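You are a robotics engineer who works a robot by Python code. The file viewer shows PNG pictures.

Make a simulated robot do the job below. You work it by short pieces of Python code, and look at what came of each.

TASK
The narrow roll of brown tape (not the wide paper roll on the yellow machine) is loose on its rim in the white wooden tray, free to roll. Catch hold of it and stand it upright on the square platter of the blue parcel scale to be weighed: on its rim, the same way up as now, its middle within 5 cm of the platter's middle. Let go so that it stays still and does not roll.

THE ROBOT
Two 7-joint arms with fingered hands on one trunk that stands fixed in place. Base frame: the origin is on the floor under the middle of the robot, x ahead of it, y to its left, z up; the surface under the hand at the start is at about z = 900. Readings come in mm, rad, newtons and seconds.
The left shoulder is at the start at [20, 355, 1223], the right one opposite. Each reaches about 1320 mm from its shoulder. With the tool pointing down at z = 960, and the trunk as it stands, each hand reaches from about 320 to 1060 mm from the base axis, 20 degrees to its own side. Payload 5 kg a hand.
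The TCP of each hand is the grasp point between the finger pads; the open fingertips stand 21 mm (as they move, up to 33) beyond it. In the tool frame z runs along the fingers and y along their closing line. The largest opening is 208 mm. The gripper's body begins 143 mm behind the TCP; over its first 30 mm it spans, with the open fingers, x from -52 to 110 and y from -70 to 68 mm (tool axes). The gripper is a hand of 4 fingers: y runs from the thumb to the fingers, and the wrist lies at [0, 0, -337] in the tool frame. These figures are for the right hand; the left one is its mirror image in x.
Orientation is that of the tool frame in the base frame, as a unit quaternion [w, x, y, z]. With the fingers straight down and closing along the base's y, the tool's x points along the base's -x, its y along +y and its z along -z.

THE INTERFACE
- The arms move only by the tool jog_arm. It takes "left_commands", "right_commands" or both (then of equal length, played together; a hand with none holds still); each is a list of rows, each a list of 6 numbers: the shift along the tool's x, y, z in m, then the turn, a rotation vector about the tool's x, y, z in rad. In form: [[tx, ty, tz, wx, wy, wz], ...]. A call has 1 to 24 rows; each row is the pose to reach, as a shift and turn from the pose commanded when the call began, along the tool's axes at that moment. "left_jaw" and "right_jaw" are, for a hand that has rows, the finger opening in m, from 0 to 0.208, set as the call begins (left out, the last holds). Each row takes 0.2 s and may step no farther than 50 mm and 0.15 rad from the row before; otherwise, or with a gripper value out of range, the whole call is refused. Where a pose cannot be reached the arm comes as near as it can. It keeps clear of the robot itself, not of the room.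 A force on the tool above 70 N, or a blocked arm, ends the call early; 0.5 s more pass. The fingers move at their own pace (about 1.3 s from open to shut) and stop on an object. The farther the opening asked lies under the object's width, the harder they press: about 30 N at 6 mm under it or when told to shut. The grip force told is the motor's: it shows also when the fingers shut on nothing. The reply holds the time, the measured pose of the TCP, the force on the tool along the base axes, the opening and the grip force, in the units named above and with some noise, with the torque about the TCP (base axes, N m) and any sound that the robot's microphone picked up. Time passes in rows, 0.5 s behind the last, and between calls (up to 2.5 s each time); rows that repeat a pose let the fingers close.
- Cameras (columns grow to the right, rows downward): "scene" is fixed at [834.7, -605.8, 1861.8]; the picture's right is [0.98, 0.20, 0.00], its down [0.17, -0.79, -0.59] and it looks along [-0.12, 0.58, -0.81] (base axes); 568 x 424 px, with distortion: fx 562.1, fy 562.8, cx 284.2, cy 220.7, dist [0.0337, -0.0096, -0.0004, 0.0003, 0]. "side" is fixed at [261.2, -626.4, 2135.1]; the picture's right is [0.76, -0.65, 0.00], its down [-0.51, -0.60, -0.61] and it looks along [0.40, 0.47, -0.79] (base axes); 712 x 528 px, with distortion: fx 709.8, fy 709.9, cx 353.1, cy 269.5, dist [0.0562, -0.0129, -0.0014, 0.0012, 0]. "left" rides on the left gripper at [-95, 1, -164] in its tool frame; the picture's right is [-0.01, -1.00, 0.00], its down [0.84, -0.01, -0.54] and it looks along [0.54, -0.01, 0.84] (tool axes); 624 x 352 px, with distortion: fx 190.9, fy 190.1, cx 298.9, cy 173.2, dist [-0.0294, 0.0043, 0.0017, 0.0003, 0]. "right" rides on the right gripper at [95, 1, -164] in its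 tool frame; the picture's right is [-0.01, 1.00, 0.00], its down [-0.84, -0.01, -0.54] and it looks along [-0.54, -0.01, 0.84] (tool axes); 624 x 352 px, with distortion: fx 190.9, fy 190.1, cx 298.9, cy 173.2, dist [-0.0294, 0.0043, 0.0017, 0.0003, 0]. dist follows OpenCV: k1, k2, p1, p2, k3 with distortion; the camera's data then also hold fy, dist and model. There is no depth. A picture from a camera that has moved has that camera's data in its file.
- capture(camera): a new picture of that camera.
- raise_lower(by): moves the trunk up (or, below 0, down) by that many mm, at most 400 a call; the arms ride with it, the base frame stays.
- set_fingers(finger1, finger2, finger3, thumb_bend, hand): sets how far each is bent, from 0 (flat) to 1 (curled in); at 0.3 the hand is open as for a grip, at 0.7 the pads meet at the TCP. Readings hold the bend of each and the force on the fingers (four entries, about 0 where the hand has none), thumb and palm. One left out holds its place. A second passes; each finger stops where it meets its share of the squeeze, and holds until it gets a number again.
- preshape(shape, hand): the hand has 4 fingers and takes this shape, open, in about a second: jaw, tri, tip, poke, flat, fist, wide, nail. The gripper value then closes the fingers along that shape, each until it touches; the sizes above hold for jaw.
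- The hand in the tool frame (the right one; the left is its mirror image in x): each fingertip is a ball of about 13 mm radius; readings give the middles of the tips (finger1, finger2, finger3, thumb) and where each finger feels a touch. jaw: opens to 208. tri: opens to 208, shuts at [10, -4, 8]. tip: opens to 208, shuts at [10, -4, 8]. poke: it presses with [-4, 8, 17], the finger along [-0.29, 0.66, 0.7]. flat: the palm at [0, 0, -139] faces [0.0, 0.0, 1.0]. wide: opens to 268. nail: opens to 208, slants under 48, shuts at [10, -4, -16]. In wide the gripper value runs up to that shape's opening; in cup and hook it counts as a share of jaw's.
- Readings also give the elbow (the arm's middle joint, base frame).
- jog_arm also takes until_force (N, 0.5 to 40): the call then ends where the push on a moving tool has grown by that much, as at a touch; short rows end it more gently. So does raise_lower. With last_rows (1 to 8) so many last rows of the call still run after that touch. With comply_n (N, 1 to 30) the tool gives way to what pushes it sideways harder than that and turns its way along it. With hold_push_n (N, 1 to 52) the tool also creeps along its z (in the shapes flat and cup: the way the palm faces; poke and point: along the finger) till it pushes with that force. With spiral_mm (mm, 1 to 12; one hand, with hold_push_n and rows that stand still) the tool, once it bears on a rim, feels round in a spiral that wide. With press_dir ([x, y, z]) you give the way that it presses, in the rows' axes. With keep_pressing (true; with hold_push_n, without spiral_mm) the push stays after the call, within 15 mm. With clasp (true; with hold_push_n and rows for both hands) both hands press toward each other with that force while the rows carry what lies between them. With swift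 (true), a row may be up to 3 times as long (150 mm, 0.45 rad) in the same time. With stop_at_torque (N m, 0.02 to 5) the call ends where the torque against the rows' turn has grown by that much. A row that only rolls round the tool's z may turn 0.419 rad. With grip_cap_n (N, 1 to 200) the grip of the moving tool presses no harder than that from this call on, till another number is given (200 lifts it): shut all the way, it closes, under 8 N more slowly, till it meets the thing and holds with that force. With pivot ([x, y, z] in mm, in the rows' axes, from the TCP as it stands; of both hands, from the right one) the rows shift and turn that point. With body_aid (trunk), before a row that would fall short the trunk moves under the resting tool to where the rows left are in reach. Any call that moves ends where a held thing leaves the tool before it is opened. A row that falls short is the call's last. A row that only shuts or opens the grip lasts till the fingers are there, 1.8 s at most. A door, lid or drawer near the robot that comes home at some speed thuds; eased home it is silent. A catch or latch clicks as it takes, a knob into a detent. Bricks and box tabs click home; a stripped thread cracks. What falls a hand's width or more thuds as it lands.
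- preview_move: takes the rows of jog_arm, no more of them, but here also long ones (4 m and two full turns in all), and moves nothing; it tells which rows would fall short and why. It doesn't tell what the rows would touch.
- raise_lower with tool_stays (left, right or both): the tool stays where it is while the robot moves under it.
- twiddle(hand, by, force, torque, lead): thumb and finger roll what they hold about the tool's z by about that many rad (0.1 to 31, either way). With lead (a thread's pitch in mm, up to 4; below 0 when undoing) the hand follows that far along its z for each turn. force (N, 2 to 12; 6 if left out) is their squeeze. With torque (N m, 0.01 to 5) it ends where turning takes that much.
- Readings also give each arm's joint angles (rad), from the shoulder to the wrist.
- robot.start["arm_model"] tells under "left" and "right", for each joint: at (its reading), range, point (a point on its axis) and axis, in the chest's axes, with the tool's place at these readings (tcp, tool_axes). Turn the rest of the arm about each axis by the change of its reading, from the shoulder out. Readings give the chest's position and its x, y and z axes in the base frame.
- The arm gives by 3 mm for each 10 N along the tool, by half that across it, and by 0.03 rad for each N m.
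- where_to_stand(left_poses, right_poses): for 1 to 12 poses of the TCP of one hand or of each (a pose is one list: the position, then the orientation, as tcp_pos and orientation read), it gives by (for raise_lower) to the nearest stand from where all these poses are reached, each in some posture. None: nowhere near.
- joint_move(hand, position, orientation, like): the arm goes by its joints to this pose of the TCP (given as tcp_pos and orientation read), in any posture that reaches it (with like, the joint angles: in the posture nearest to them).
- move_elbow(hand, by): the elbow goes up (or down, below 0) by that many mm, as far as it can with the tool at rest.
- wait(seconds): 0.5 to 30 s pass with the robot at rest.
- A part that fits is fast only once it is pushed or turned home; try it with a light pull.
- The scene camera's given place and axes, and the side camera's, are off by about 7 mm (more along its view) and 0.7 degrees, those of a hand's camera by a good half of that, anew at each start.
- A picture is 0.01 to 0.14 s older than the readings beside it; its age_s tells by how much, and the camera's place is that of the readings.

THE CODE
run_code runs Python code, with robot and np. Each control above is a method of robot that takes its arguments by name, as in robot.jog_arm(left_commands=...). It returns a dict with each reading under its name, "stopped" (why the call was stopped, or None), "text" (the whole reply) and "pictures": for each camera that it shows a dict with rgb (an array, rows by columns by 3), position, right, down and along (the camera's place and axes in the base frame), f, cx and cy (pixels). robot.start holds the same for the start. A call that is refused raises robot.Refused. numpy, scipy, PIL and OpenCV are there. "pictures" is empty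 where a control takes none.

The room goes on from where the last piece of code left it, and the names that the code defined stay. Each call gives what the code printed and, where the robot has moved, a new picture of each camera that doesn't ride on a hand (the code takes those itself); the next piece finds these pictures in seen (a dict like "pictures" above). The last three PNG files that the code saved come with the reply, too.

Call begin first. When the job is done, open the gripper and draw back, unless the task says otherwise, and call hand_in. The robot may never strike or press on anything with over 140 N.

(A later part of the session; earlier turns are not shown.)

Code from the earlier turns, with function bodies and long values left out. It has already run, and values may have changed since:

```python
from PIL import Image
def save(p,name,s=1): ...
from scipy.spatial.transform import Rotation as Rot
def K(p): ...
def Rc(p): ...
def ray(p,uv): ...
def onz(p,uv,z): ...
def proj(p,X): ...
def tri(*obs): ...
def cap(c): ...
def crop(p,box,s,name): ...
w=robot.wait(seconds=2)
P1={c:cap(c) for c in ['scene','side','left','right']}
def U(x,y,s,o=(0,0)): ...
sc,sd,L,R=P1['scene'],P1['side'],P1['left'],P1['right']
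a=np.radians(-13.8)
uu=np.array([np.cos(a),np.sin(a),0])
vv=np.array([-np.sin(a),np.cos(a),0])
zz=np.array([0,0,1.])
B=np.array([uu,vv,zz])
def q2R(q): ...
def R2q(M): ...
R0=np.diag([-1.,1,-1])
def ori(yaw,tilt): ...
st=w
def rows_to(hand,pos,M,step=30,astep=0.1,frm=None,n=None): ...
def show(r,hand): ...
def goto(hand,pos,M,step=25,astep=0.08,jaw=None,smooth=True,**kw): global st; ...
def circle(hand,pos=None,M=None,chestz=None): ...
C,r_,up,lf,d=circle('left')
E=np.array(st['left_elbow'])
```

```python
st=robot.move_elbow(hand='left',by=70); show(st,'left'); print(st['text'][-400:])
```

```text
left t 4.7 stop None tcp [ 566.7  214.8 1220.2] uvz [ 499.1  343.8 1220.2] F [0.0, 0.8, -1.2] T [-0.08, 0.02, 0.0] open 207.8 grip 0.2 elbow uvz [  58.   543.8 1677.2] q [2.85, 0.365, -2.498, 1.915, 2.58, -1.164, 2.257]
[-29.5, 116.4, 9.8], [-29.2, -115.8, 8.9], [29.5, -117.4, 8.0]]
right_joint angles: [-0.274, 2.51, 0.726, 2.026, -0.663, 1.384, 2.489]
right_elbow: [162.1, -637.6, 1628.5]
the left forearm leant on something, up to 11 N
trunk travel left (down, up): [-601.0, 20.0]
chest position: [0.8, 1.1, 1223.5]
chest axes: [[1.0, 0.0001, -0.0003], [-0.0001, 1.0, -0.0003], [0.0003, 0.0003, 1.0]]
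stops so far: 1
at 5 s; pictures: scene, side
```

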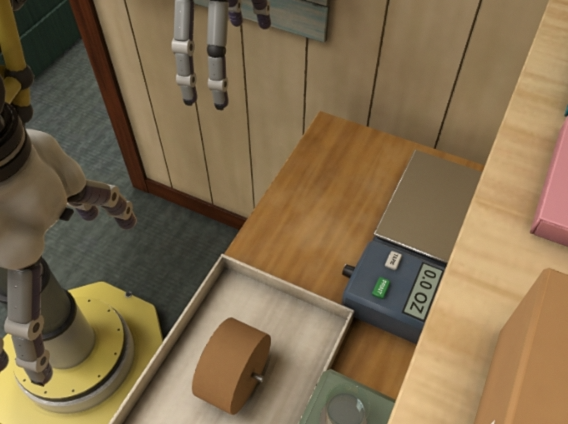

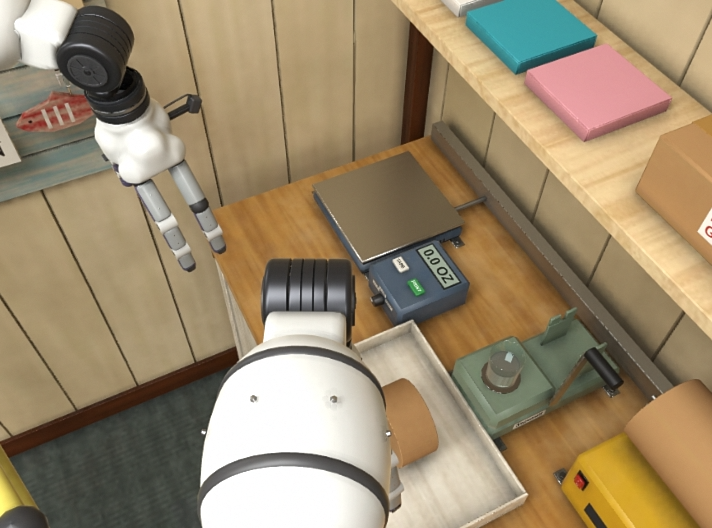

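```python
from scipy.optimize import least_squares
AM=robot.start['arm_model']
def fk(hand,q,chest=None):
    m=AM[hand]; Rm=np.eye(3); t=np.zeros(3); pts=[]
    for i in range(7):
        p=np.array(m['point'][i]); ax=np.array(m['axis'][i]); ax=ax/np.linalg.norm(ax)
        pts.append(Rm@p+t)
        Ri=Rot.from_rotvec(ax*(q[i]-m['at'][i])).as_matrix()
        t=t+Rm@(p-Ri@p); Rm=Rm@Ri
    c=np.array(st['chest position']) if chest is None else np.array(chest)
    return Rm@np.array(m['tcp'])+t+c, Rm@np.array(m['tool_axes']).T, np.array(pts)+c
def ik(hand,pos,M,q0,ang=None):
    rg=np.array(AM[hand]['range'])
    if ang is not None:
        C,r_,up,lf,d=circle(hand,pos,M); Et=C+r_*(np.cos(np.radians(ang))*up+np.sin(np.radians(ang))*lf)
    def f(q):
        p,Mq,pts=fk(hand,q)
        e=np.r_[p-pos,300*Rot.from_matrix(Mq@M.T).as_rotvec(),0.5*(q-q0)]
        if ang is not None: e=np.r_[e,0.2*(pts[3]-Et)]
        return e
    s=least_squares(f,np.clip(q0,rg[:,0]+1e-3,rg[:,1]-1e-3),bounds=(rg[:,0],rg[:,1]))
    return s.x,np.linalg.norm(s.fun[:6])
q0=np.array(st['right_joint angles'])
for name,pos,M in [('now',st['right_tcp_pos'],q2R(st['right_orientation'])),('pre',[687,-265,1150],ori(76.2,35)),('pick',[687,-265,985],ori(76.2,35)),('place',[1038,169,1030],ori(15,35)),('place',[1038,169,1030],ori(20,40))]:
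    print(name,circle('right',pos,M)[4])
    for ang in (-20,-40,-60,-90,-120):
        q,e=ik('right',np.array(pos,float),M,q0,ang); pts=fk('right',q)[2]
        print('  ',ang,np.round(q,2).tolist(),round(e,1),'elbow',B@pts[3],'wrist',B@pts[5])
    print(robot.preview_move(right_commands=rows_to('right',pos,M,n=12))['text'])
```

```text
now 583.4486183050369
   -20 [-0.2, 2.57, 0.62, 2.04, -0.6, 1.32, 2.41] 4.7 elbow [ 278.9 -563.3 1648.3] wrist [ 540.7 -179.  1568.2]
   -40 [-0.21, 2.57, 0.64, 2.03, -0.61, 1.34, 2.42] 0.7 elbow [ 285.8 -561.2 1646.5] wrist [ 544.6 -174.6 1567.5]
   -60 [-0.43, 2.4, 0.94, 2.03, -0.78, 1.5, 2.62] 0.1 elbow [ 361.4 -608.  1573.9] wrist [ 545.4 -173.5 1567.4]
   -90 [-1.02, 2.28, 1.68, 2.03, -1.0, 1.86, 2.91] 0.1 elbow [ 488.8 -616.5 1414.8] wrist [ 545.3 -173.5 1567.4]
   -120 [-1.15, 2.31, 1.83, 2.02, -1.03, 1.94, 2.96] 3.8 elbow [ 513.4 -601.1 1382.9] wrist [ 546.3 -168.2 1568. ]
every row is in reach
right fingertips at the last pose, as now bent (base frame): [[466.0, -181.0, 1222.0], [524.0, -185.0, 1222.0], [509.0, -417.0, 1222.0], [451.0, -414.0, 1223.0]]
pre 660.3223959035776
   -20 [-0.43, 2.57, 0.32, 1.83, -0.08, 0.82, 0.32] 1.2 elbow [ 376.8 -547.7 1602.3] wrist [ 728.8 -286.9 1426.8]
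   -40 [-0.44, 2.56, 0.34, 1.82, -0.1, 0.82, 0.33] 0.0 elbow [ 379.5 -551.1 1598.4] wrist [ 730.5 -286.9 1426.2]
   -60 [-0.61, 2.32, 0.67, 1.82, -0.53, 0.91, 0.69] 0.0 elbow [ 415.9 -629.3 1506.4] wrist [ 730.5 -286.8 1426.2]
   -90 [-1.15, 2.13, 1.44, 1.82, -0.99, 1.2, 1.03] 0.0 elbow [ 472.8 -673.1 1341.8] wrist [ 730.5 -286.9 1426.2]
   -120 [-1.15, 2.13, 1.44, 1.82, -0.99, 1.2, 1.02] 1.0 elbow [ 473.4 -672.3 1342. ] wrist [ 731.5 -286.3 1425.9]
every row is in reach
right fingertips at the last pose, as now bent (base frame): [[570.0, -256.0, 1127.0], [581.0, -209.0, 1160.0], [807.0, -265.0, 1161.0], [796.0, -312.0, 1129.0]]
pick 629.6092182349797
   -20 [-0.64, 2.57, 0.28, 1.91, -0.03, 0.57, 0.13] 0.9 elbow [ 447.3 -531.8 1549.9] wrist [ 729.5 -286.7 1262. ]
   -40 [-0.66, 2.51, 0.34, 1.91, -0.17, 0.58, 0.24] 0.1 elbow [ 450.9 -553.6 1532. ] wrist [ 730.5 -286.9 1261.2]
   -60 [-0.84, 2.27, 0.68, 1.91, -0.72, 0.7, 0.69] 0.1 elbow [ 463.9 -636.7 1431.9] wrist [ 730.5 -286.8 1261.2]
   -90 [-1.15, 2.12, 1.11, 1.91, -1.03, 0.89, 0.91] 1.7 elbow [ 471.9 -678.6 1328.2] wrist [ 729.1 -288.8 1260.5]
   -120 [-1.15, 2.12, 1.11, 1.91, -1.03, 0.89, 0.91] 3.0 elbow [ 470.9 -679.9 1327.6] wrist [ 728.3 -290.3 1259.5]
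every row is in reach
right fingertips at the last pose, as now bent (base frame): [[571.0, -256.0, 962.0], [582.0, -210.0, 995.0], [807.0, -265.0, 996.0], [797.0, -312.0, 964.0]]
place 960.6214576647856
   -20 [-1.15, 2.57, 1.13, 1.75, -1.87, 0.5, 2.67] 294.3 elbow [ 565.8 -482.5 1390.4] wrist [ 722.6  -49.6 1286.8]
   -40 [-1.15, 2.57, 1.13, 1.75, -1.87, 0.5, 2.67] 294.3 elbow [ 565.8 -482.5 1390.4] wrist [ 722.6  -49.6 1286.8]
   -60 [-1.15, 2.57, 1.13, 1.75, -1.87, 0.5, 2.67] 294.3 elbow [ 565.8 -482.5 1390.4] wrist [ 722.6  -49.7 1286.7]
   -90 [-1.15, 2.57, 1.13, 1.75, -1.87, 0.49, 2.67] 294.3 elbow [ 565.8 -482.5 1390.4] wrist [ 722.7  -49.7 1286.5]
   -120 [-1.15, 2.57, 1.13, 1.75, -1.87, 0.49, 2.67] 294.3 elbow [ 565.8 -482.5 1390.4] wrist [ 722.7  -49.7 1286.4]
right hand would fall short: row 4, 5, 6, 7, 8, 9, 10, 11, 12 (row 4: joint 1, 2 at its end (1 is at the shoulder); short by 29.0 mm and 0.017 rad; another posture of the arm reaches the last pose; with body_aid the robot looks for a place from which the rows are in reach)
right fingertips at the last pose, as now bent (base frame): [[991.0, 276.0, 1008.0], [1037.0, 288.0, 1041.0], [1096.0, 64.0, 1042.0], [1050.0, 50.0, 1009.0]]
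place 932.8401485059949
   -20 [-1.15, 2.57, 1.12, 1.76, -1.95, 0.45, 2.66] 281.7 elbow [ 566.  -482.7 1389.9] wrist [ 722.5  -51.6 1278.5]
   -40 [-1.15, 2.57, 1.12, 1.76, -1.95, 0.45, 2.66] 281.7 elbow [ 566.  -482.7 1389.9] wrist [ 722.5  -51.7 1278.4]
   -60 [-1.15, 2.57, 1.12, 1.76, -1.95, 0.45, 2.66] 281.7 elbow [ 566.  -482.7 1389.9] wrist [ 722.5  -51.7 1278.3]
   -90 [-1.15, 2.57, 1.12, 1.76, -1.95, 0.45, 2.66] 281.7 elbow [ 566.  -482.7 1389.8] wrist [ 722.6  -51.8 1278.1]
   -120 [-1.15, 2.57, 1.12, 1.76, -1.95, 0.45, 2.66] 281.7 elbow [ 566.  -482.7 1389.8] wrist [ 722.6  -51.9 1277.9]
right hand would fall short: row 4, 5, 6, 7, 8, 9, 10, 11, 12 (row 4: joint 1, 2 at its end (1 is at the shoulder); short by 18.0 mm and 0.017 rad; another posture of the arm reaches the last pose; with body_aid the robot looks for a place from which the rows are in reach)
right fingertips at the last pose, as now bent (base frame): [[984.0, 272.0, 1007.0], [1025.0, 287.0, 1044.0], [1105.0, 69.0, 1044.0], [1063.0, 53.0, 1008.0]]
at 5 s; pictures: scene, side
```

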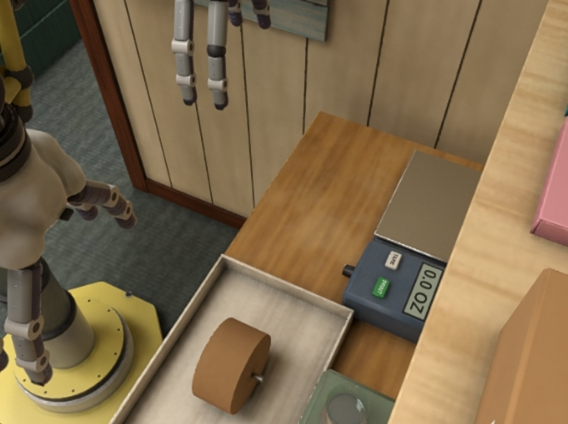

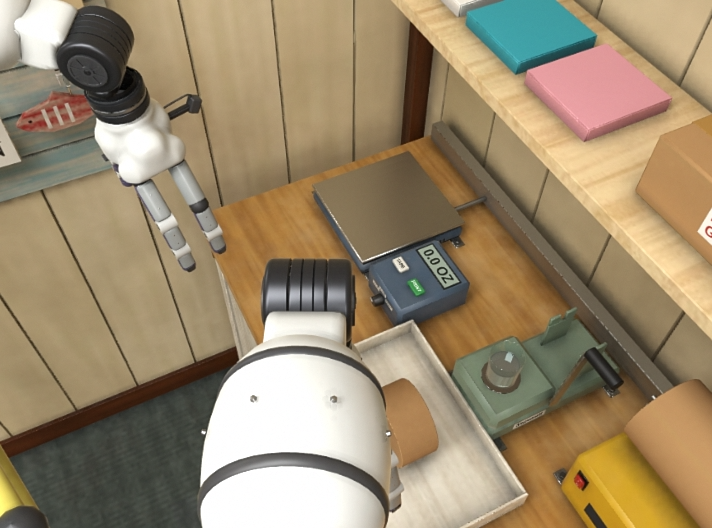

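```python
rng=np.random.default_rng(0)
def allik(hand,pos,M,ang,n=10):
    rg=np.array(AM[hand]['range']); out=[]
    C,r_,up,lf,d=circle(hand,pos,M); Et=C+r_*(np.cos(np.radians(ang))*up+np.sin(np.radians(ang))*lf)
    def f(q):
        p,Mq,pts=fk(hand,q)
        return np.r_[p-pos,300*Rot.from_matrix(Mq@M.T).as_rotvec(),0.3*(pts[3]-Et)]
    for i in range(n):
        s=least_squares(f,rng.uniform(rg[:,0],rg[:,1]),bounds=(rg[:,0],rg[:,1]),max_nfev=40)
        if np.linalg.norm(s.fun)<3 and not any(np.abs(s.x-o).max()<0.2 for o in out): out.append(s.x)
    return out
import time
t0=time.time()
ql=np.array(st['left_joint angles'])
for name,pos,M in [('pre',[687,-265,1150],ori(-103.8,35)),('pick',[687,-265,985],ori(-103.8,35)),('mid',[800,-50,1150],ori(-60,35)),('place',[1038,169,1030],ori(-13.8,35)),('place',[1038,169,1030],ori(-13.8,30))]:
    print(name,circle('left',pos,M)[4])
    for ang in (0,20,40,60,80):
        q,e=ik('left',np.array(pos,float),M,ql,ang); pts=fk('left',q)[2]
        print('  ',ang,np.round(q,2).tolist(),round(e,1),'elbow',B@pts[3],'wrist',B@pts[5])
print(time.time()-t0)
for name,pos,M in [('pick',[687,-265,985],ori(76.2,35)),('place',[1038,169,1030],ori(20,40))]:
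    print(name)
    for ang in (-40,-90,-130):
        for q in allik('right',np.array(pos,float),M,ang):
            pts=fk('right',q)[2]
            print('  ',ang,np.round(q,2).tolist(),'elbow',B@pts[3],'wrist',B@pts[5])
print(time.time()-t0)
```

```text
pre 858.3004033008621
   0 [2.18, -0.08, -2.11, 1.16, 2.86, -1.01, 0.56] 10.4 elbow [ 365.5  383.4 1497. ] wrist [ 727.7   87.6 1433.6]
   20 [2.17, -0.06, -2.1, 1.17, 2.86, -1.0, 0.55] 6.1 elbow [ 366.1  390.  1495.3] wrist [ 727.3   93.3 1430.7]
   40 [2.16, -0.06, -2.09, 1.17, 2.86, -1.0, 0.55] 1.6 elbow [ 367.9  395.4 1491.6] wrist [ 729.    98.6 1427.3]
   60 [2.05, -0.0, -1.9, 1.17, 2.6, -1.06, 0.69] 0.3 elbow [ 388.7  425.3 1446.8] wrist [ 730.1  100.2 1426.2]
   80 [1.87, 0.03, -1.6, 1.17, 2.24, -1.19, 0.85] 0.3 elbow [ 415.   447.  1370.7] wrist [ 730.1  100.2 1426.1]
pick 834.9021999378393
   0 [2.05, -0.1, -2.22, 1.26, 2.86, -0.79, 0.47] 11.5 elbow [ 398.6  380.4 1436.7] wrist [ 727.1   86.1 1269. ]
   20 [2.04, -0.09, -2.21, 1.27, 2.86, -0.79, 0.46] 6.7 elbow [ 399.5  387.7 1433.6] wrist [ 727.3   92.5 1266. ]
   40 [2.03, -0.08, -2.2, 1.27, 2.86, -0.79, 0.45] 1.4 elbow [ 401.2  394.3 1428.4] wrist [ 729.4   98.6 1262.3]
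   60 [1.9, 0.0, -1.99, 1.27, 2.52, -0.86, 0.65] 0.2 elbow [ 416.6  434.4 1373.2] wrist [ 730.2  100.1 1261.2]
   80 [1.71, 0.05, -1.7, 1.27, 2.14, -1.02, 0.83] 0.2 elbow [ 429.5  462.8 1288.5] wrist [ 730.2  100.1 1261.2]
mid 751.3958715572367
   0 [2.46, 0.11, -2.47, 1.56, 2.86, -0.56, 1.11] 11.4 elbow [ 258.6  465.4 1602.2] wrist [ 650.7  267.2 1430. ]
   20 [2.45, 0.13, -2.46, 1.56, 2.86, -0.57, 1.09] 4.2 elbow [ 260.7  477.6 1596.4] wrist [ 652.9  276.6 1427.8]
   40 [2.37, 0.22, -2.32, 1.56, 2.61, -0.62, 1.26] 0.0 elbow [ 273.7  522.5 1565.6] wrist [ 654.9  281.9 1426.2]
   60 [2.16, 0.35, -2.01, 1.56, 2.15, -0.79, 1.55] 0.0 elbow [ 303.1  590.9 1484.5] wrist [ 654.9  281.9 1426.2]
   80 [1.92, 0.41, -1.65, 1.56, 1.83, -1.03, 1.68] 0.1 elbow [ 334.5  625.9 1384.9] wrist [ 654.9  281.9 1426.2]
place 846.0740330729657
   0 [2.16, 0.14, -2.57, 1.21, 2.21, -0.58, 2.08] 5.9 elbow [ 349.6  506.6 1478.7] wrist [ 777.8  404.  1308.9]
   20 [2.16, 0.15, -2.57, 1.22, 2.21, -0.57, 2.07] 2.1 elbow [ 347.6  511.2 1479.1] wrist [ 775.   408.9 1307.3]
   40 [2.11, 0.22, -2.44, 1.22, 2.04, -0.63, 2.14] 0.2 elbow [ 346.8  542.  1458.4] wrist [ 774.1  411.8 1306.2]
   60 [1.96, 0.34, -2.11, 1.22, 1.69, -0.83, 2.23] 0.2 elbow [ 349.3  598.5 1392. ] wrist [ 774.1  411.9 1306.2]
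   80 [1.77, 0.41, -1.74, 1.22, 1.41, -1.04, 2.23] 0.2 elbow [ 355.1  628.9 1310.5] wrist [ 774.1  411.9 1306.1]
place 872.328923097163
   0 [2.13, 0.11, -2.57, 1.1, 2.36, -0.7, 1.94] 5.0 elbow [ 361.2  493.1 1467.3] wrist [ 802.2  405.2 1324.2]
   20 [2.13, 0.12, -2.57, 1.11, 2.36, -0.69, 1.93] 1.7 elbow [ 359.3  497.2 1468.2] wrist [ 799.5  409.4 1322.8]
   40 [2.09, 0.18, -2.43, 1.11, 2.18, -0.75, 2.01] 0.3 elbow [ 359.   526.9 1448.4] wrist [ 798.8  411.8 1322. ]
   60 [1.95, 0.3, -2.09, 1.11, 1.81, -0.92, 2.11] 0.3 elbow [ 362.2  578.1 1388.4] wrist [ 798.8  411.9 1322. ]
   80 [1.77, 0.36, -1.73, 1.11, 1.51, -1.12, 2.13] 0.3 elbow [ 368.6  605.8 1314.6] wrist [ 798.8  411.9 1321.9]
2.4032864570617676
pick
   -40 [-0.66, 2.51, 0.34, 1.91, -0.17, 0.58, 0.24] elbow [ 451.  -553.5 1532. ] wrist [ 730.6 -286.8 1261.1]
   -90 [1.65, 1.06, -1.59, 1.91, -1.21, 1.07, 1.01] elbow [ 479.4 -685.8 1244.1] wrist [ 730.6 -286.7 1261.3]
   -90 [1.65, 1.06, -1.59, 1.91, 1.93, -1.07, -2.13] elbow [ 479.4 -685.8 1244.1] wrist [ 730.5 -286.7 1261.3]
   -130 [0.87, 0.77, -0.51, 1.91, 1.52, -1.65, -2.04] elbow [ 486.5 -596.9 1002.6] wrist [ 730.5 -286.7 1261.3]
   -130 [0.87, 0.77, -0.51, 1.91, -1.62, 1.65, 1.1] elbow [ 486.6 -596.9 1002.7] wrist [ 730.6 -286.7 1261.4]
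place
   -40 [1.94, -0.22, -2.3, 0.81, -1.15, 0.71, 2.24] elbow [ 523.9  -91.3 1378.5] wrist [ 787.   289.8 1288.1]
   -40 [1.94, -0.22, -2.3, 0.81, 1.99, -0.71, -0.9] elbow [ 523.9  -91.4 1378.5] wrist [ 786.9  289.8 1288. ]
   -90 [1.64, -0.11, -1.54, 0.81, -1.96, 1.06, 2.25] elbow [ 568.6 -127.5 1257.2] wrist [ 787.1  289.7 1287.8]
   -90 [1.64, -0.11, -1.54, 0.81, 1.18, -1.06, -0.9] elbow [ 568.7 -127.6 1257.2] wrist [ 787.   289.6 1287.7]
   -130 [1.39, -0.2, -0.93, 0.81, 0.62, -1.28, -1.08] elbow [ 548.7  -95.6 1155.2] wrist [ 786.8  289.8 1287.5]
   -130 [1.39, -0.2, -0.93, 0.81, -2.52, 1.28, 2.06] elbow [ 548.7  -95.5 1155.2] wrist [ 786.9  289.8 1287.6]
9.878378629684448
at 5 s; pictures: none, as the robot has not moved
```

```python
views=[('R',P1['right']),('L',P1['left'])]
Mr=q2R(st['right_orientation'])
print(robot.preview_move(right_commands=rows_to('right',[400,-500,1230],Mr,n=12))['text'])
goto('right',[400,-500,1230],Mr,step=30)
R2=cap('right'); save(R2,'r.png',2)
show(st,'left')
```

```text
every row is in reach
right fingertips at the last pose, as now bent (base frame): [[378.0, -382.0, 1222.0], [436.0, -386.0, 1222.0], [421.0, -618.0, 1222.0], [363.0, -615.0, 1223.0]]
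right t 7.4 stop None tcp [ 399.8 -498.7 1231.2] uvz [ 507.2 -388.9 1231.2] F [0.1, -0.1, -0.3] T [-0.04, 0.02, 0.02] open 207.9 grip 0.0 elbow uvz [ 235.5 -765.6 1476.1] q [0.024, 2.047, 0.541, 2.15, -0.859, 1.716, 2.4]
left t 7.4 stop None tcp [ 565.   214.4 1220.9] uvz [ 497.5  343.  1220.9] F [-0.8, 0.9, 0.6] T [-0.01, 0.03, 0.04] open 207.8 grip 0.0 elbow uvz [  60.4  545.  1677.9] q [2.85, 0.365, -2.496, 1.915, 2.578, -1.164, 2.258]
at 7 s; pictures: scene, side, r.png
```

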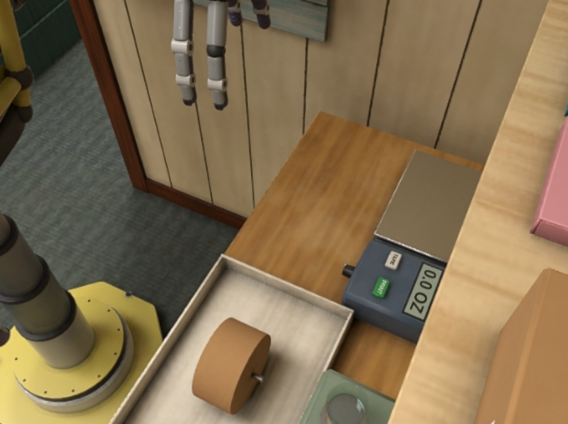

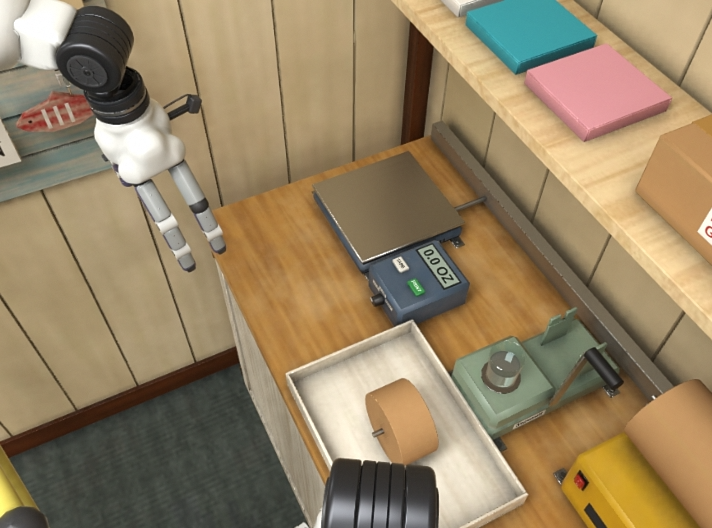

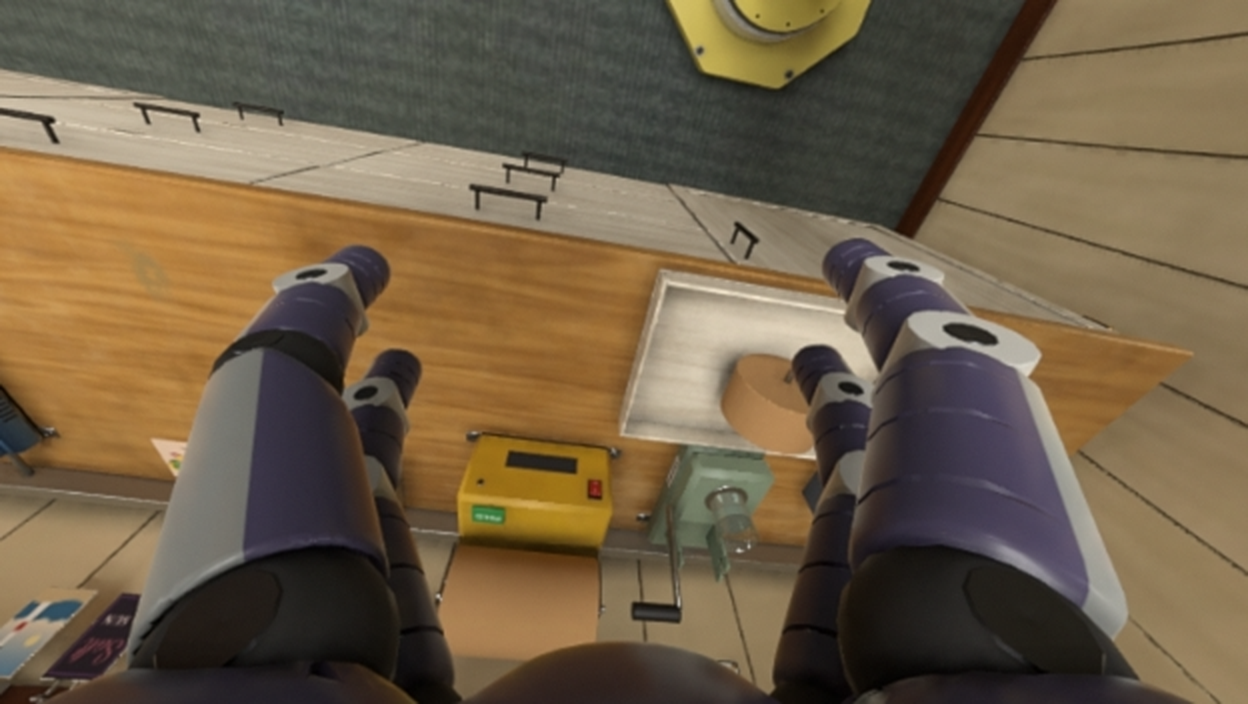

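```python
def uvz(u,v,z): return B.T@np.array([u,v,z],float)
def einfo():
    C,r_,up,lf,d=circle('left'); E=np.array(st['left_elbow'])
    ang=np.degrees(np.arctan2((E-C)@lf,(E-C)@up)); vmax=C@vv+r_*np.hypot(up@vv,lf@vv)
    print('   swivel %.0f elbow v %.0f vmax %.0f'%(ang,E@vv,vmax)); return E@vv,vmax
def vmax_of(pos,M):
    C,r_,up,lf,d=circle('left',pos,M); return C@vv+r_*np.hypot(up@vv,lf@vv)
Ml=q2R(st['left_orientation'])
for k in range(2):
    goto('left',np.array(st['left_tcp_pos'])+uvz(18,-24,0),Ml,step=20,smooth=False); ev,vm=einfo()
    if ev>575 or st['stopped']: break
```

```text
left t 8.3 stop None tcp [ 578.2  186.5 1221.2] uvz [ 517.   319.  1221.2] F [0.3, -1.0, -1.1] T [0.0, 0.04, 0.01] open 207.8 grip 0.0 elbow uvz [  95.4  556.5 1657.1] q [2.761, 0.377, -2.382, 1.869, 2.506, -1.211, 2.353]
   swivel 36 elbow v 557 vmax 703
left t 9.2 stop None tcp [ 588.7  159.7 1220.4] uvz [ 533.6  295.5 1220.4] F [-0.2, -0.6, -1.1] T [0.01, -0.04, -0.01] open 207.8 grip 0.1 elbow uvz [ 132.   571.8 1640.3] q [2.658, 0.391, -2.257, 1.826, 2.423, -1.269, 2.447]
   swivel 42 elbow v 572 vmax 682
at 9 s; pictures: scene, side
```

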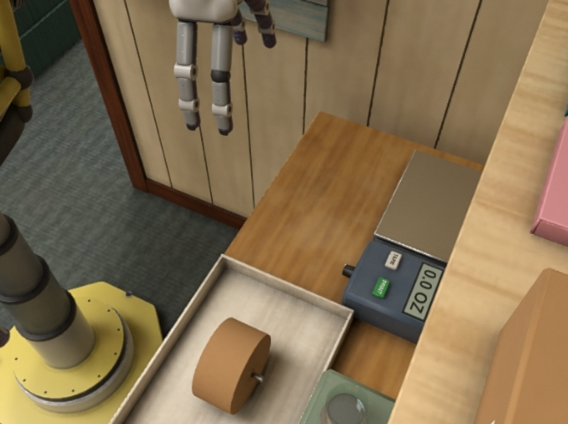

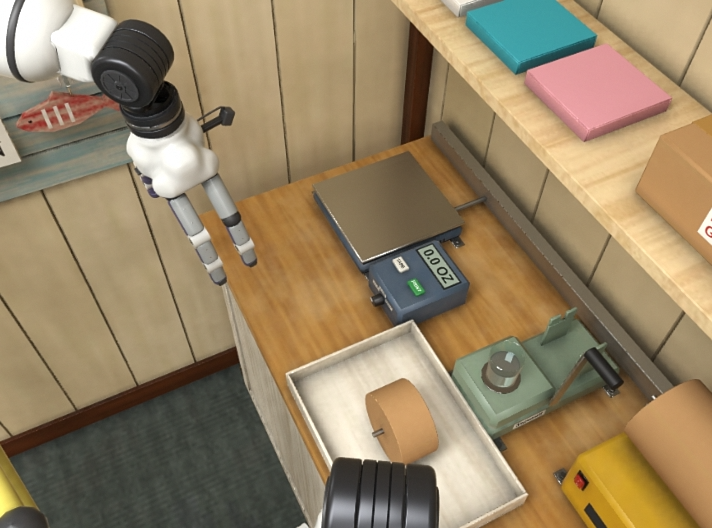

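```python
for k in range(2):
    goto('left',np.array(st['left_tcp_pos'])+uvz(50,-60,0),Ml,step=40,smooth=False); ev,vm=einfo()
    if ev>585 or st['stopped']: break
L2=cap('left'); save(L2,'l.png',2)
```

```text
left t 9.9 stop stopped in row 2 (left hand): the arm was blocked; the commanded pose is now the measured one tcp [ 594.8  142.6 1224.6] uvz [ 543.6  280.4 1224.6] F [-0.1, -0.6, -0.3] T [0.03, -0.01, 0.03] open 207.8 grip 0.0 elbow uvz [ 151.5  573.4 1630.2] q [2.616, 0.389, -2.201, 1.798, 2.389, -1.295, 2.484]
   swivel 44 elbow v 573 vmax 669
at 10 s; pictures: scene, side, l.png
```

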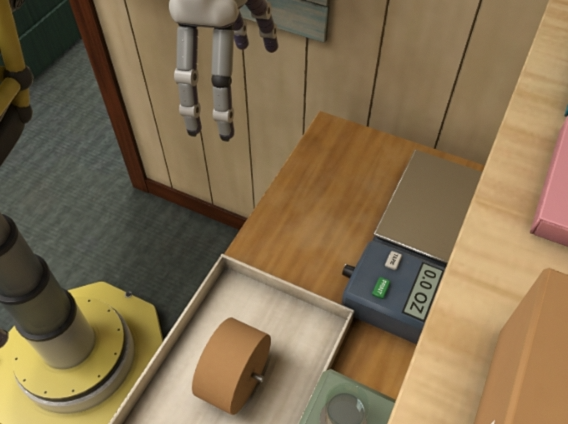

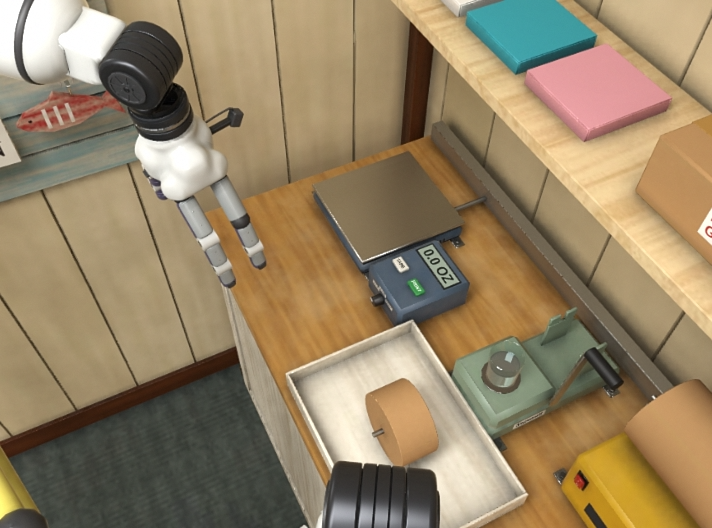

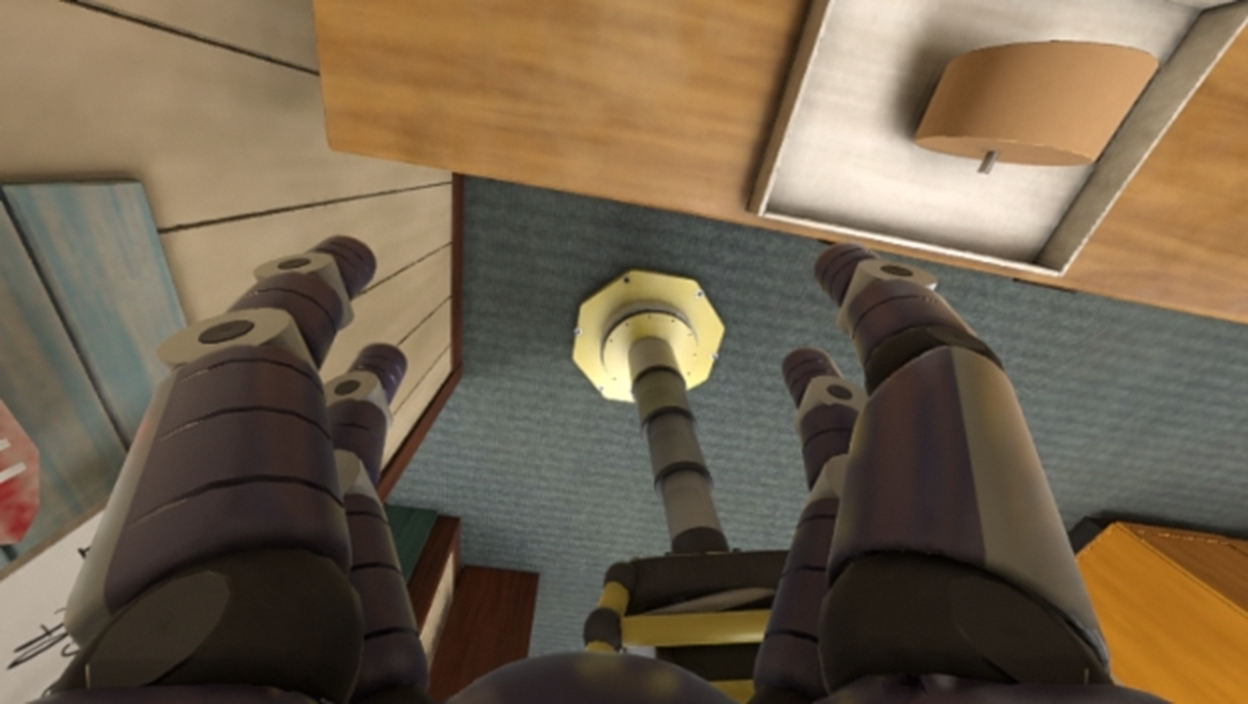

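```python
print(st['text'])
```

```text
clock: 9.9
left_tcp_pos: [594.8, 142.6, 1224.6]
left_orientation: [0.056, 0.047, 0.997, 0.002]
left_ft_force: [-0.1, -0.6, -0.3]
left_torque: [0.03, -0.01, 0.03]
left_opening: 207.8
left_grip_force: 0.0
left_shape: jaw
left_bend: [0.3, 0.3, 0.3, 0.3]
left_finger forces: [0.0, 0.0, 0.0, 0.0, 0.0, 0.0]
left_fingertips: [[-28.8, 117.0, 8.4], [28.7, 117.2, 8.1], [28.8, -117.0, 8.0], [-28.5, -117.4, 8.0]]
left_joint angles: [2.616, 0.389, -2.201, 1.798, 2.389, -1.295, 2.484]
left_elbow: [283.9, 520.7, 1630.2]
right_tcp_pos: [397.0, -502.6, 1230.2]
right_orientation: [0.0, 0.032, 0.999, 0.0]
right_ft_force: [0.8, -0.3, 0.0]
right_torque: [-0.03, 0.0, 0.03]
right_opening: 207.9
right_grip_force: 0.1
right_shape: jaw
right_bend: [0.3, 0.3, 0.3, 0.3]
right_finger forces: [0.0, 0.0, 0.1, 0.0, 0.1, 0.0]
right_fingertips: [[29.1, 116.7, 9.0], [-29.5, 116.4, 9.8], [-29.2, -115.8, 8.9], [29.5, -117.4, 8.0]]
right_joint angles: [0.024, 2.049, 0.539, 2.15, -0.859, 1.717, 2.398]
right_elbow: [45.3, -799.7, 1475.3]
left joints allow a turn about the tool's z of: [5.76, -0.698]
the left forearm leant on something, up to 50 N
trunk travel left (down, up): [-600.0, 21.0]
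chest position: [0.1, -1.5, 1221.7]
chest axes: [[1.0, -0.0007, 0.0005], [0.0007, 1.0, 0.0013], [-0.0005, -0.0013, 1.0]]
stops so far: 2
stopped in row 2 (left hand): the arm was blocked; the commanded pose is now the measured one
at 10 s; pictures: none, as the robot has not moved
```

```python
st=robot.wait(seconds=0.5); print(st['text'][-330:])
Mt=ori(85,65); W=np.array([400,-500,1520.]); pt=W+337*Mt[:,2]; print(pt)
print(robot.preview_move(right_commands=rows_to('right',pt,Mt,n=20))['text'])
```

```text
_joint angles: [0.024, 2.049, 0.539, 2.15, -0.859, 1.717, 2.398]
right_elbow: [48.0, -800.0, 1474.3]
the left forearm leant on something, up to 15 N
trunk travel left (down, up): [-600.0, 21.0]
chest position: [0.3, -1.5, 1221.7]
chest axes: [[1.0, -0.0001, 0.0004], [0.0001, 1.0, 0.0014], [-0.0004, -0.0014, 1.0]]
stops so far: 2
[ 426.6 -195.7 1377.6]
every row is in reach
right fingertips at the last pose, as now bent (base frame): [[312.0, -187.0, 1348.0], [315.0, -163.0, 1401.0], [546.0, -183.0, 1401.0], [545.0, -209.0, 1349.0]]
at 10 s; pictures: scene, side
```

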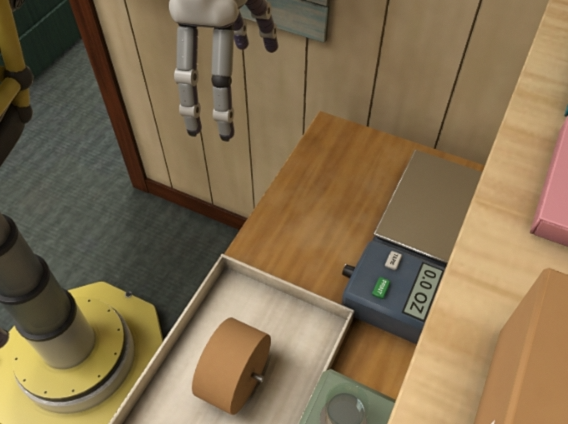

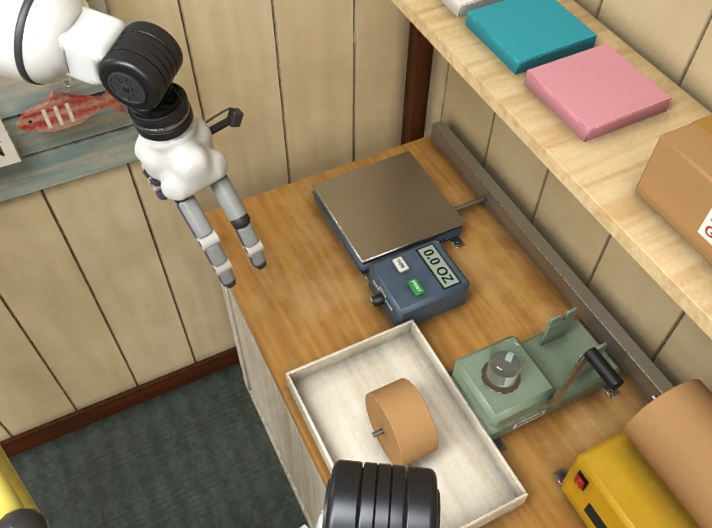

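```python
def tail(r):
    print('   |',' | '.join(l for l in r['text'].split('\n') if not (l.startswith('left_') or l.startswith('right_') or l.startswith('clock') or l.startswith('chest axes') or l.startswith('trunk tr'))))
st=robot.joint_move(hand='left',position=[565,214.4,1220.9],orientation=[0.051,0.047,0.998,0.0],like=[2.85,0.365,-2.496,1.915,2.578,-1.164,2.258]); show(st,'left'); tail(st)
st=robot.wait(seconds=0.5); tail(st)
```

```text
left t 12.2 stop stopped (left hand): the arm was blocked (forearm on something outside); the commanded pose is now the measured one tcp [ 592.2  154.6 1222.9] uvz [ 538.2  291.4 1222.9] F [-0.2, -0.1, 0.2] T [-0.01, 0.0, 0.02] open 207.8 grip 0.1 elbow uvz [ 130.4  563.  1642.7] q [2.665, 0.38, -2.258, 1.82, 2.426, -1.264, 2.445]
   | the left forearm leant on something, up to 34 N | chest position: [-0.6, 0.4, 1222.4] | hardest press of base, trunk or arm so far: 31 N | stops so far: 3 | stopped (left hand): the arm was blocked (forearm on something outside); the commanded pose is now the measured one
   | chest position: [-0.7, 0.1, 1222.4] | hardest press of base, trunk or arm so far: 31 N | stops so far: 3
at 13 s; hardest press of base, trunk or arm so far: 31 N; pictures: scene, side
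```

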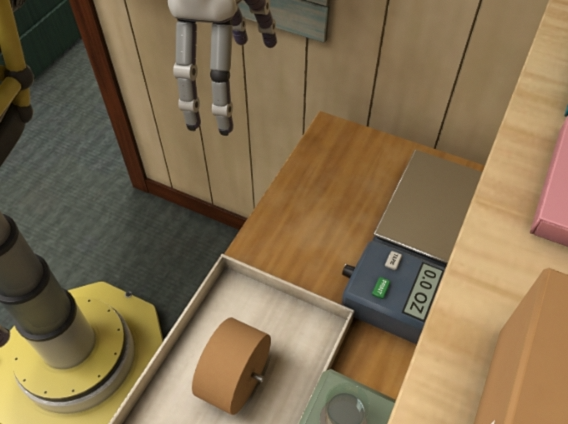

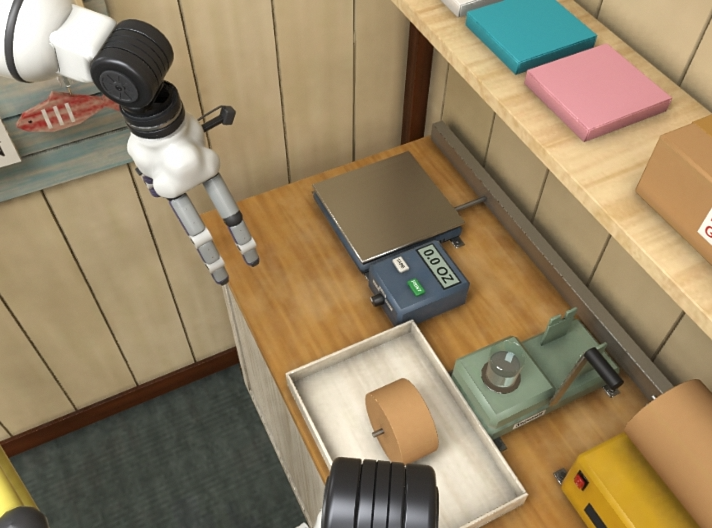

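```python
Mh=Rot.from_matrix(q2R(st['right_orientation']))
mid=(Mh*Rot.from_rotvec(0.5*(Mh.inv()*Rot.from_matrix(Mt)).as_rotvec())).as_matrix()
goto('right',np.array([400,-500,1545.])+337*mid[:,2],mid,step=30,astep=0.09); tail(st)
if not st['stopped']:
    goto('right',pt,Mt,step=30,astep=0.09); tail(st)
R3=cap('right'); save(R3,'r.png',2.4)
```

```text
right t 16.4 stop None tcp [ 493.5 -332.7 1267.9] uvz [ 558.6 -205.4 1267.9] F [0.1, -0.4, -0.9] T [-0.06, 0.0, 0.04] open 207.9 grip 0.0 elbow uvz [ 275.6 -781.4 1415.5] q [-0.166, 1.927, 0.764, 2.183, -0.81, 1.203, 1.778]
   | right joints allow a turn about the tool's z of: [1.92, -4.887] | chest position: [0.1, -0.6, 1221.5] | hardest press of base, trunk or arm so far: 31 N | stops so far: 3
right t 19.9 stop None tcp [ 427.5 -195.9 1379.8] uvz [ 461.9  -88.3 1379.8] F [0.9, -0.3, 0.1] T [0.04, 0.0, -0.02] open 207.9 grip 0.1 elbow uvz [ 303.1 -786.3 1369.4] q [-0.405, 1.848, 1.009, 2.218, -0.333, 0.899, 0.866]
   | right joints allow a turn about the tool's z of: [3.142, -4.014] | chest position: [0.3, -1.0, 1222.9] | hardest press of base, trunk or arm so far: 31 N | stops so far: 3
at 20 s; hardest press of base, trunk or arm so far: 31 N; pictures: scene, side, r.png
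```

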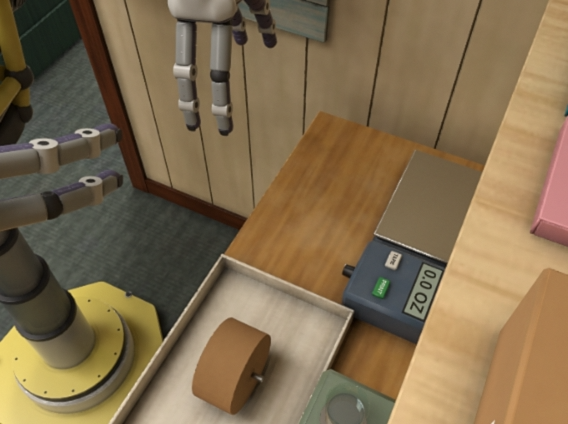

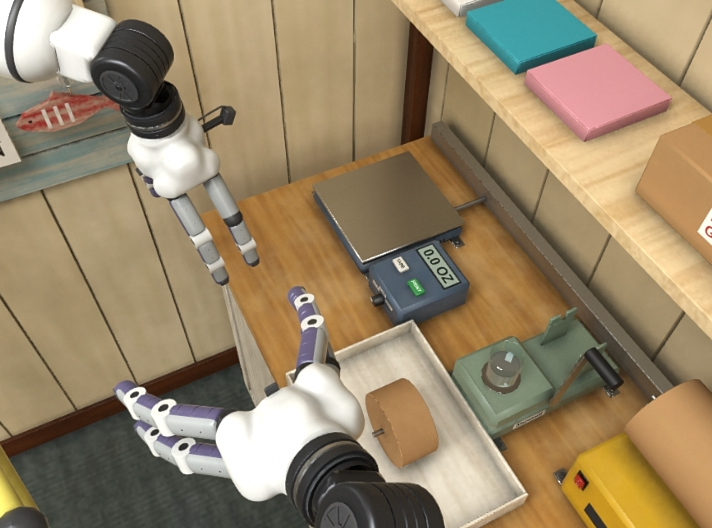

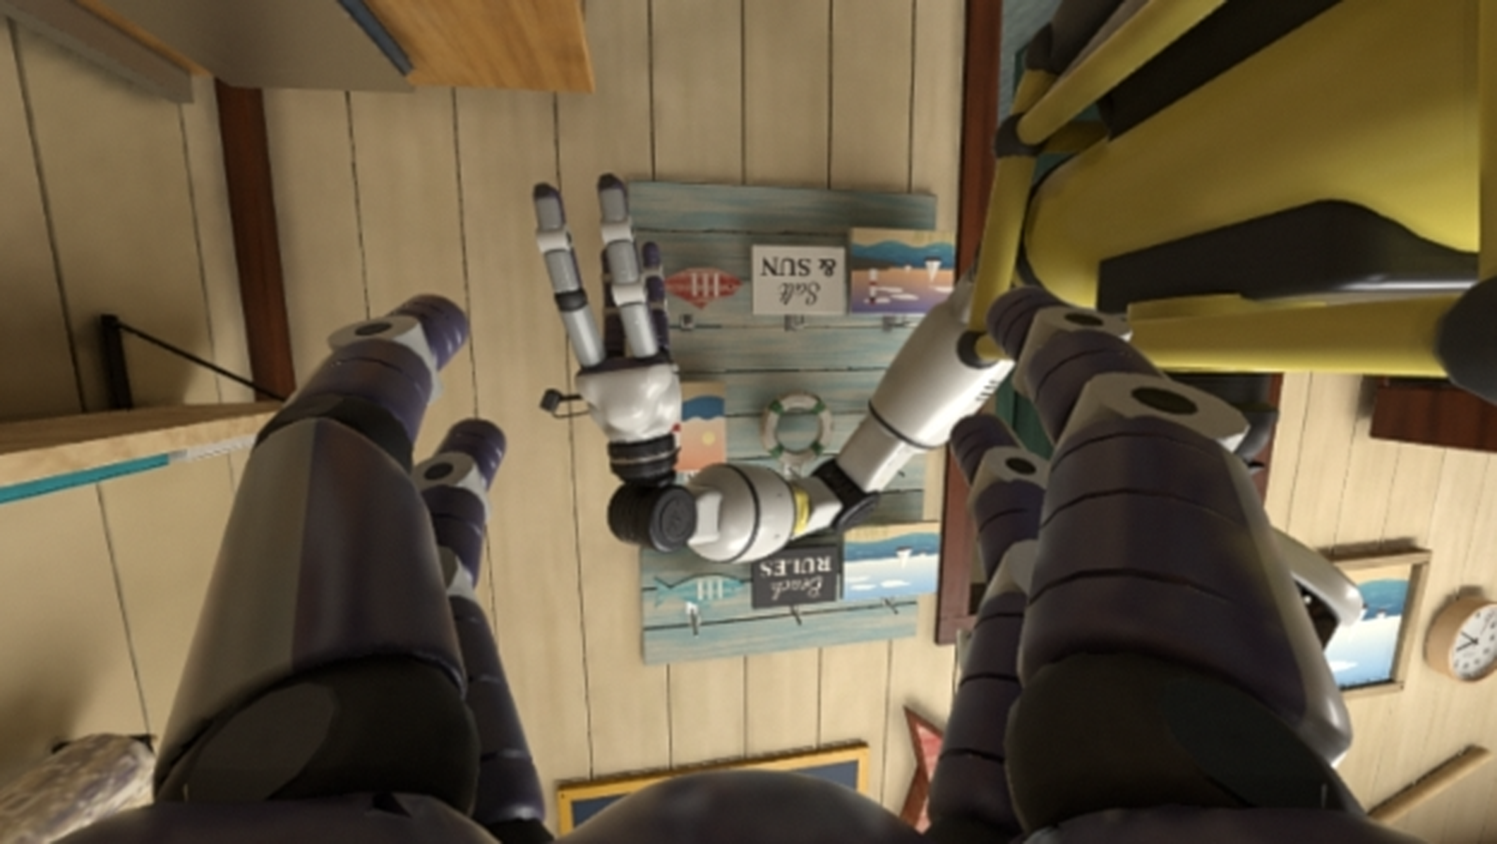

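```python
def avgcap(c,n=4):
    ps=[cap(c) for i in range(n)]; p=dict(ps[-1]); p['rgb']=np.mean([x['rgb'] for x in ps],0).astype(np.uint8); return p
R3=avgcap('right')
im=Image.fromarray(R3['rgb']).crop((240,60,420,290)).resize((1080,1380),Image.BICUBIC); im.save('r.png')
S3=cap('side'); crop(S3,(0,0,200,220),5,'side.png')
for q in [(685,322),(793,322),(895,322),(795,468),(692,608),(797,612),(892,603),(797,425)]:
    o,d=ray(R3,U(*q,2.4)); print(q,[B@(o+d*(v-o@vv)/(d@vv)) for v in (735,650,550)])
print([B@p for p in fk('left',st['left_joint angles'])[2]])
```

```text
(685, 322) [array([ 417.2,  735. , 1290.3]), array([ 423.2,  650. , 1296.3]), array([ 430.4,  550. , 1303.4])]
(793, 322) [array([ 174.8,  735. , 1290.8]), array([ 201.3,  650. , 1296.8]), array([ 232.4,  550. , 1303.8])]
(895, 322) [array([ -71. ,  735. , 1290.5]), array([ -23.8,  650. , 1296.5]), array([  31.6,  550. , 1303.6])]
(795, 468) [array([ 167.1,  735. , 1628.1]), array([ 194.2,  650. , 1605.8]), array([ 226.1,  550. , 1579.4])]
(692, 608) [array([ 415.7,  735. , 1957.7]), array([ 421.9,  650. , 1907.6]), array([ 429.2,  550. , 1848.7])]
(797, 612) [array([ 157.6,  735. , 1993.3]), array([ 185.5,  650. , 1940.2]), array([ 218.4,  550. , 1877.8])]
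(892, 603) [array([ -92.9,  735. , 1994.3]), array([ -44. ,  650. , 1941.1]), array([  13.7,  550. , 1878.5])]
(797, 425) [array([ 163.4,  735. , 1526. ]), array([ 190.8,  650. , 1512.2]), array([ 223.,  550., 1496.])]
[array([ -44.1,  264.7, 1222.9]), array([ -64.8,  348.9, 1222.9]), array([ -15. ,  419.5, 1349. ]), array([ 132.4,  564.5, 1642.1]), array([ 263.2,  481.6, 1635.3]), array([ 499.6,  280.2, 1558.5]), array([ 505.7,  281.7, 1503.9])]
at 20 s; hardest press of base, trunk or arm so far: 31 N; pictures: r.png, side.png
```

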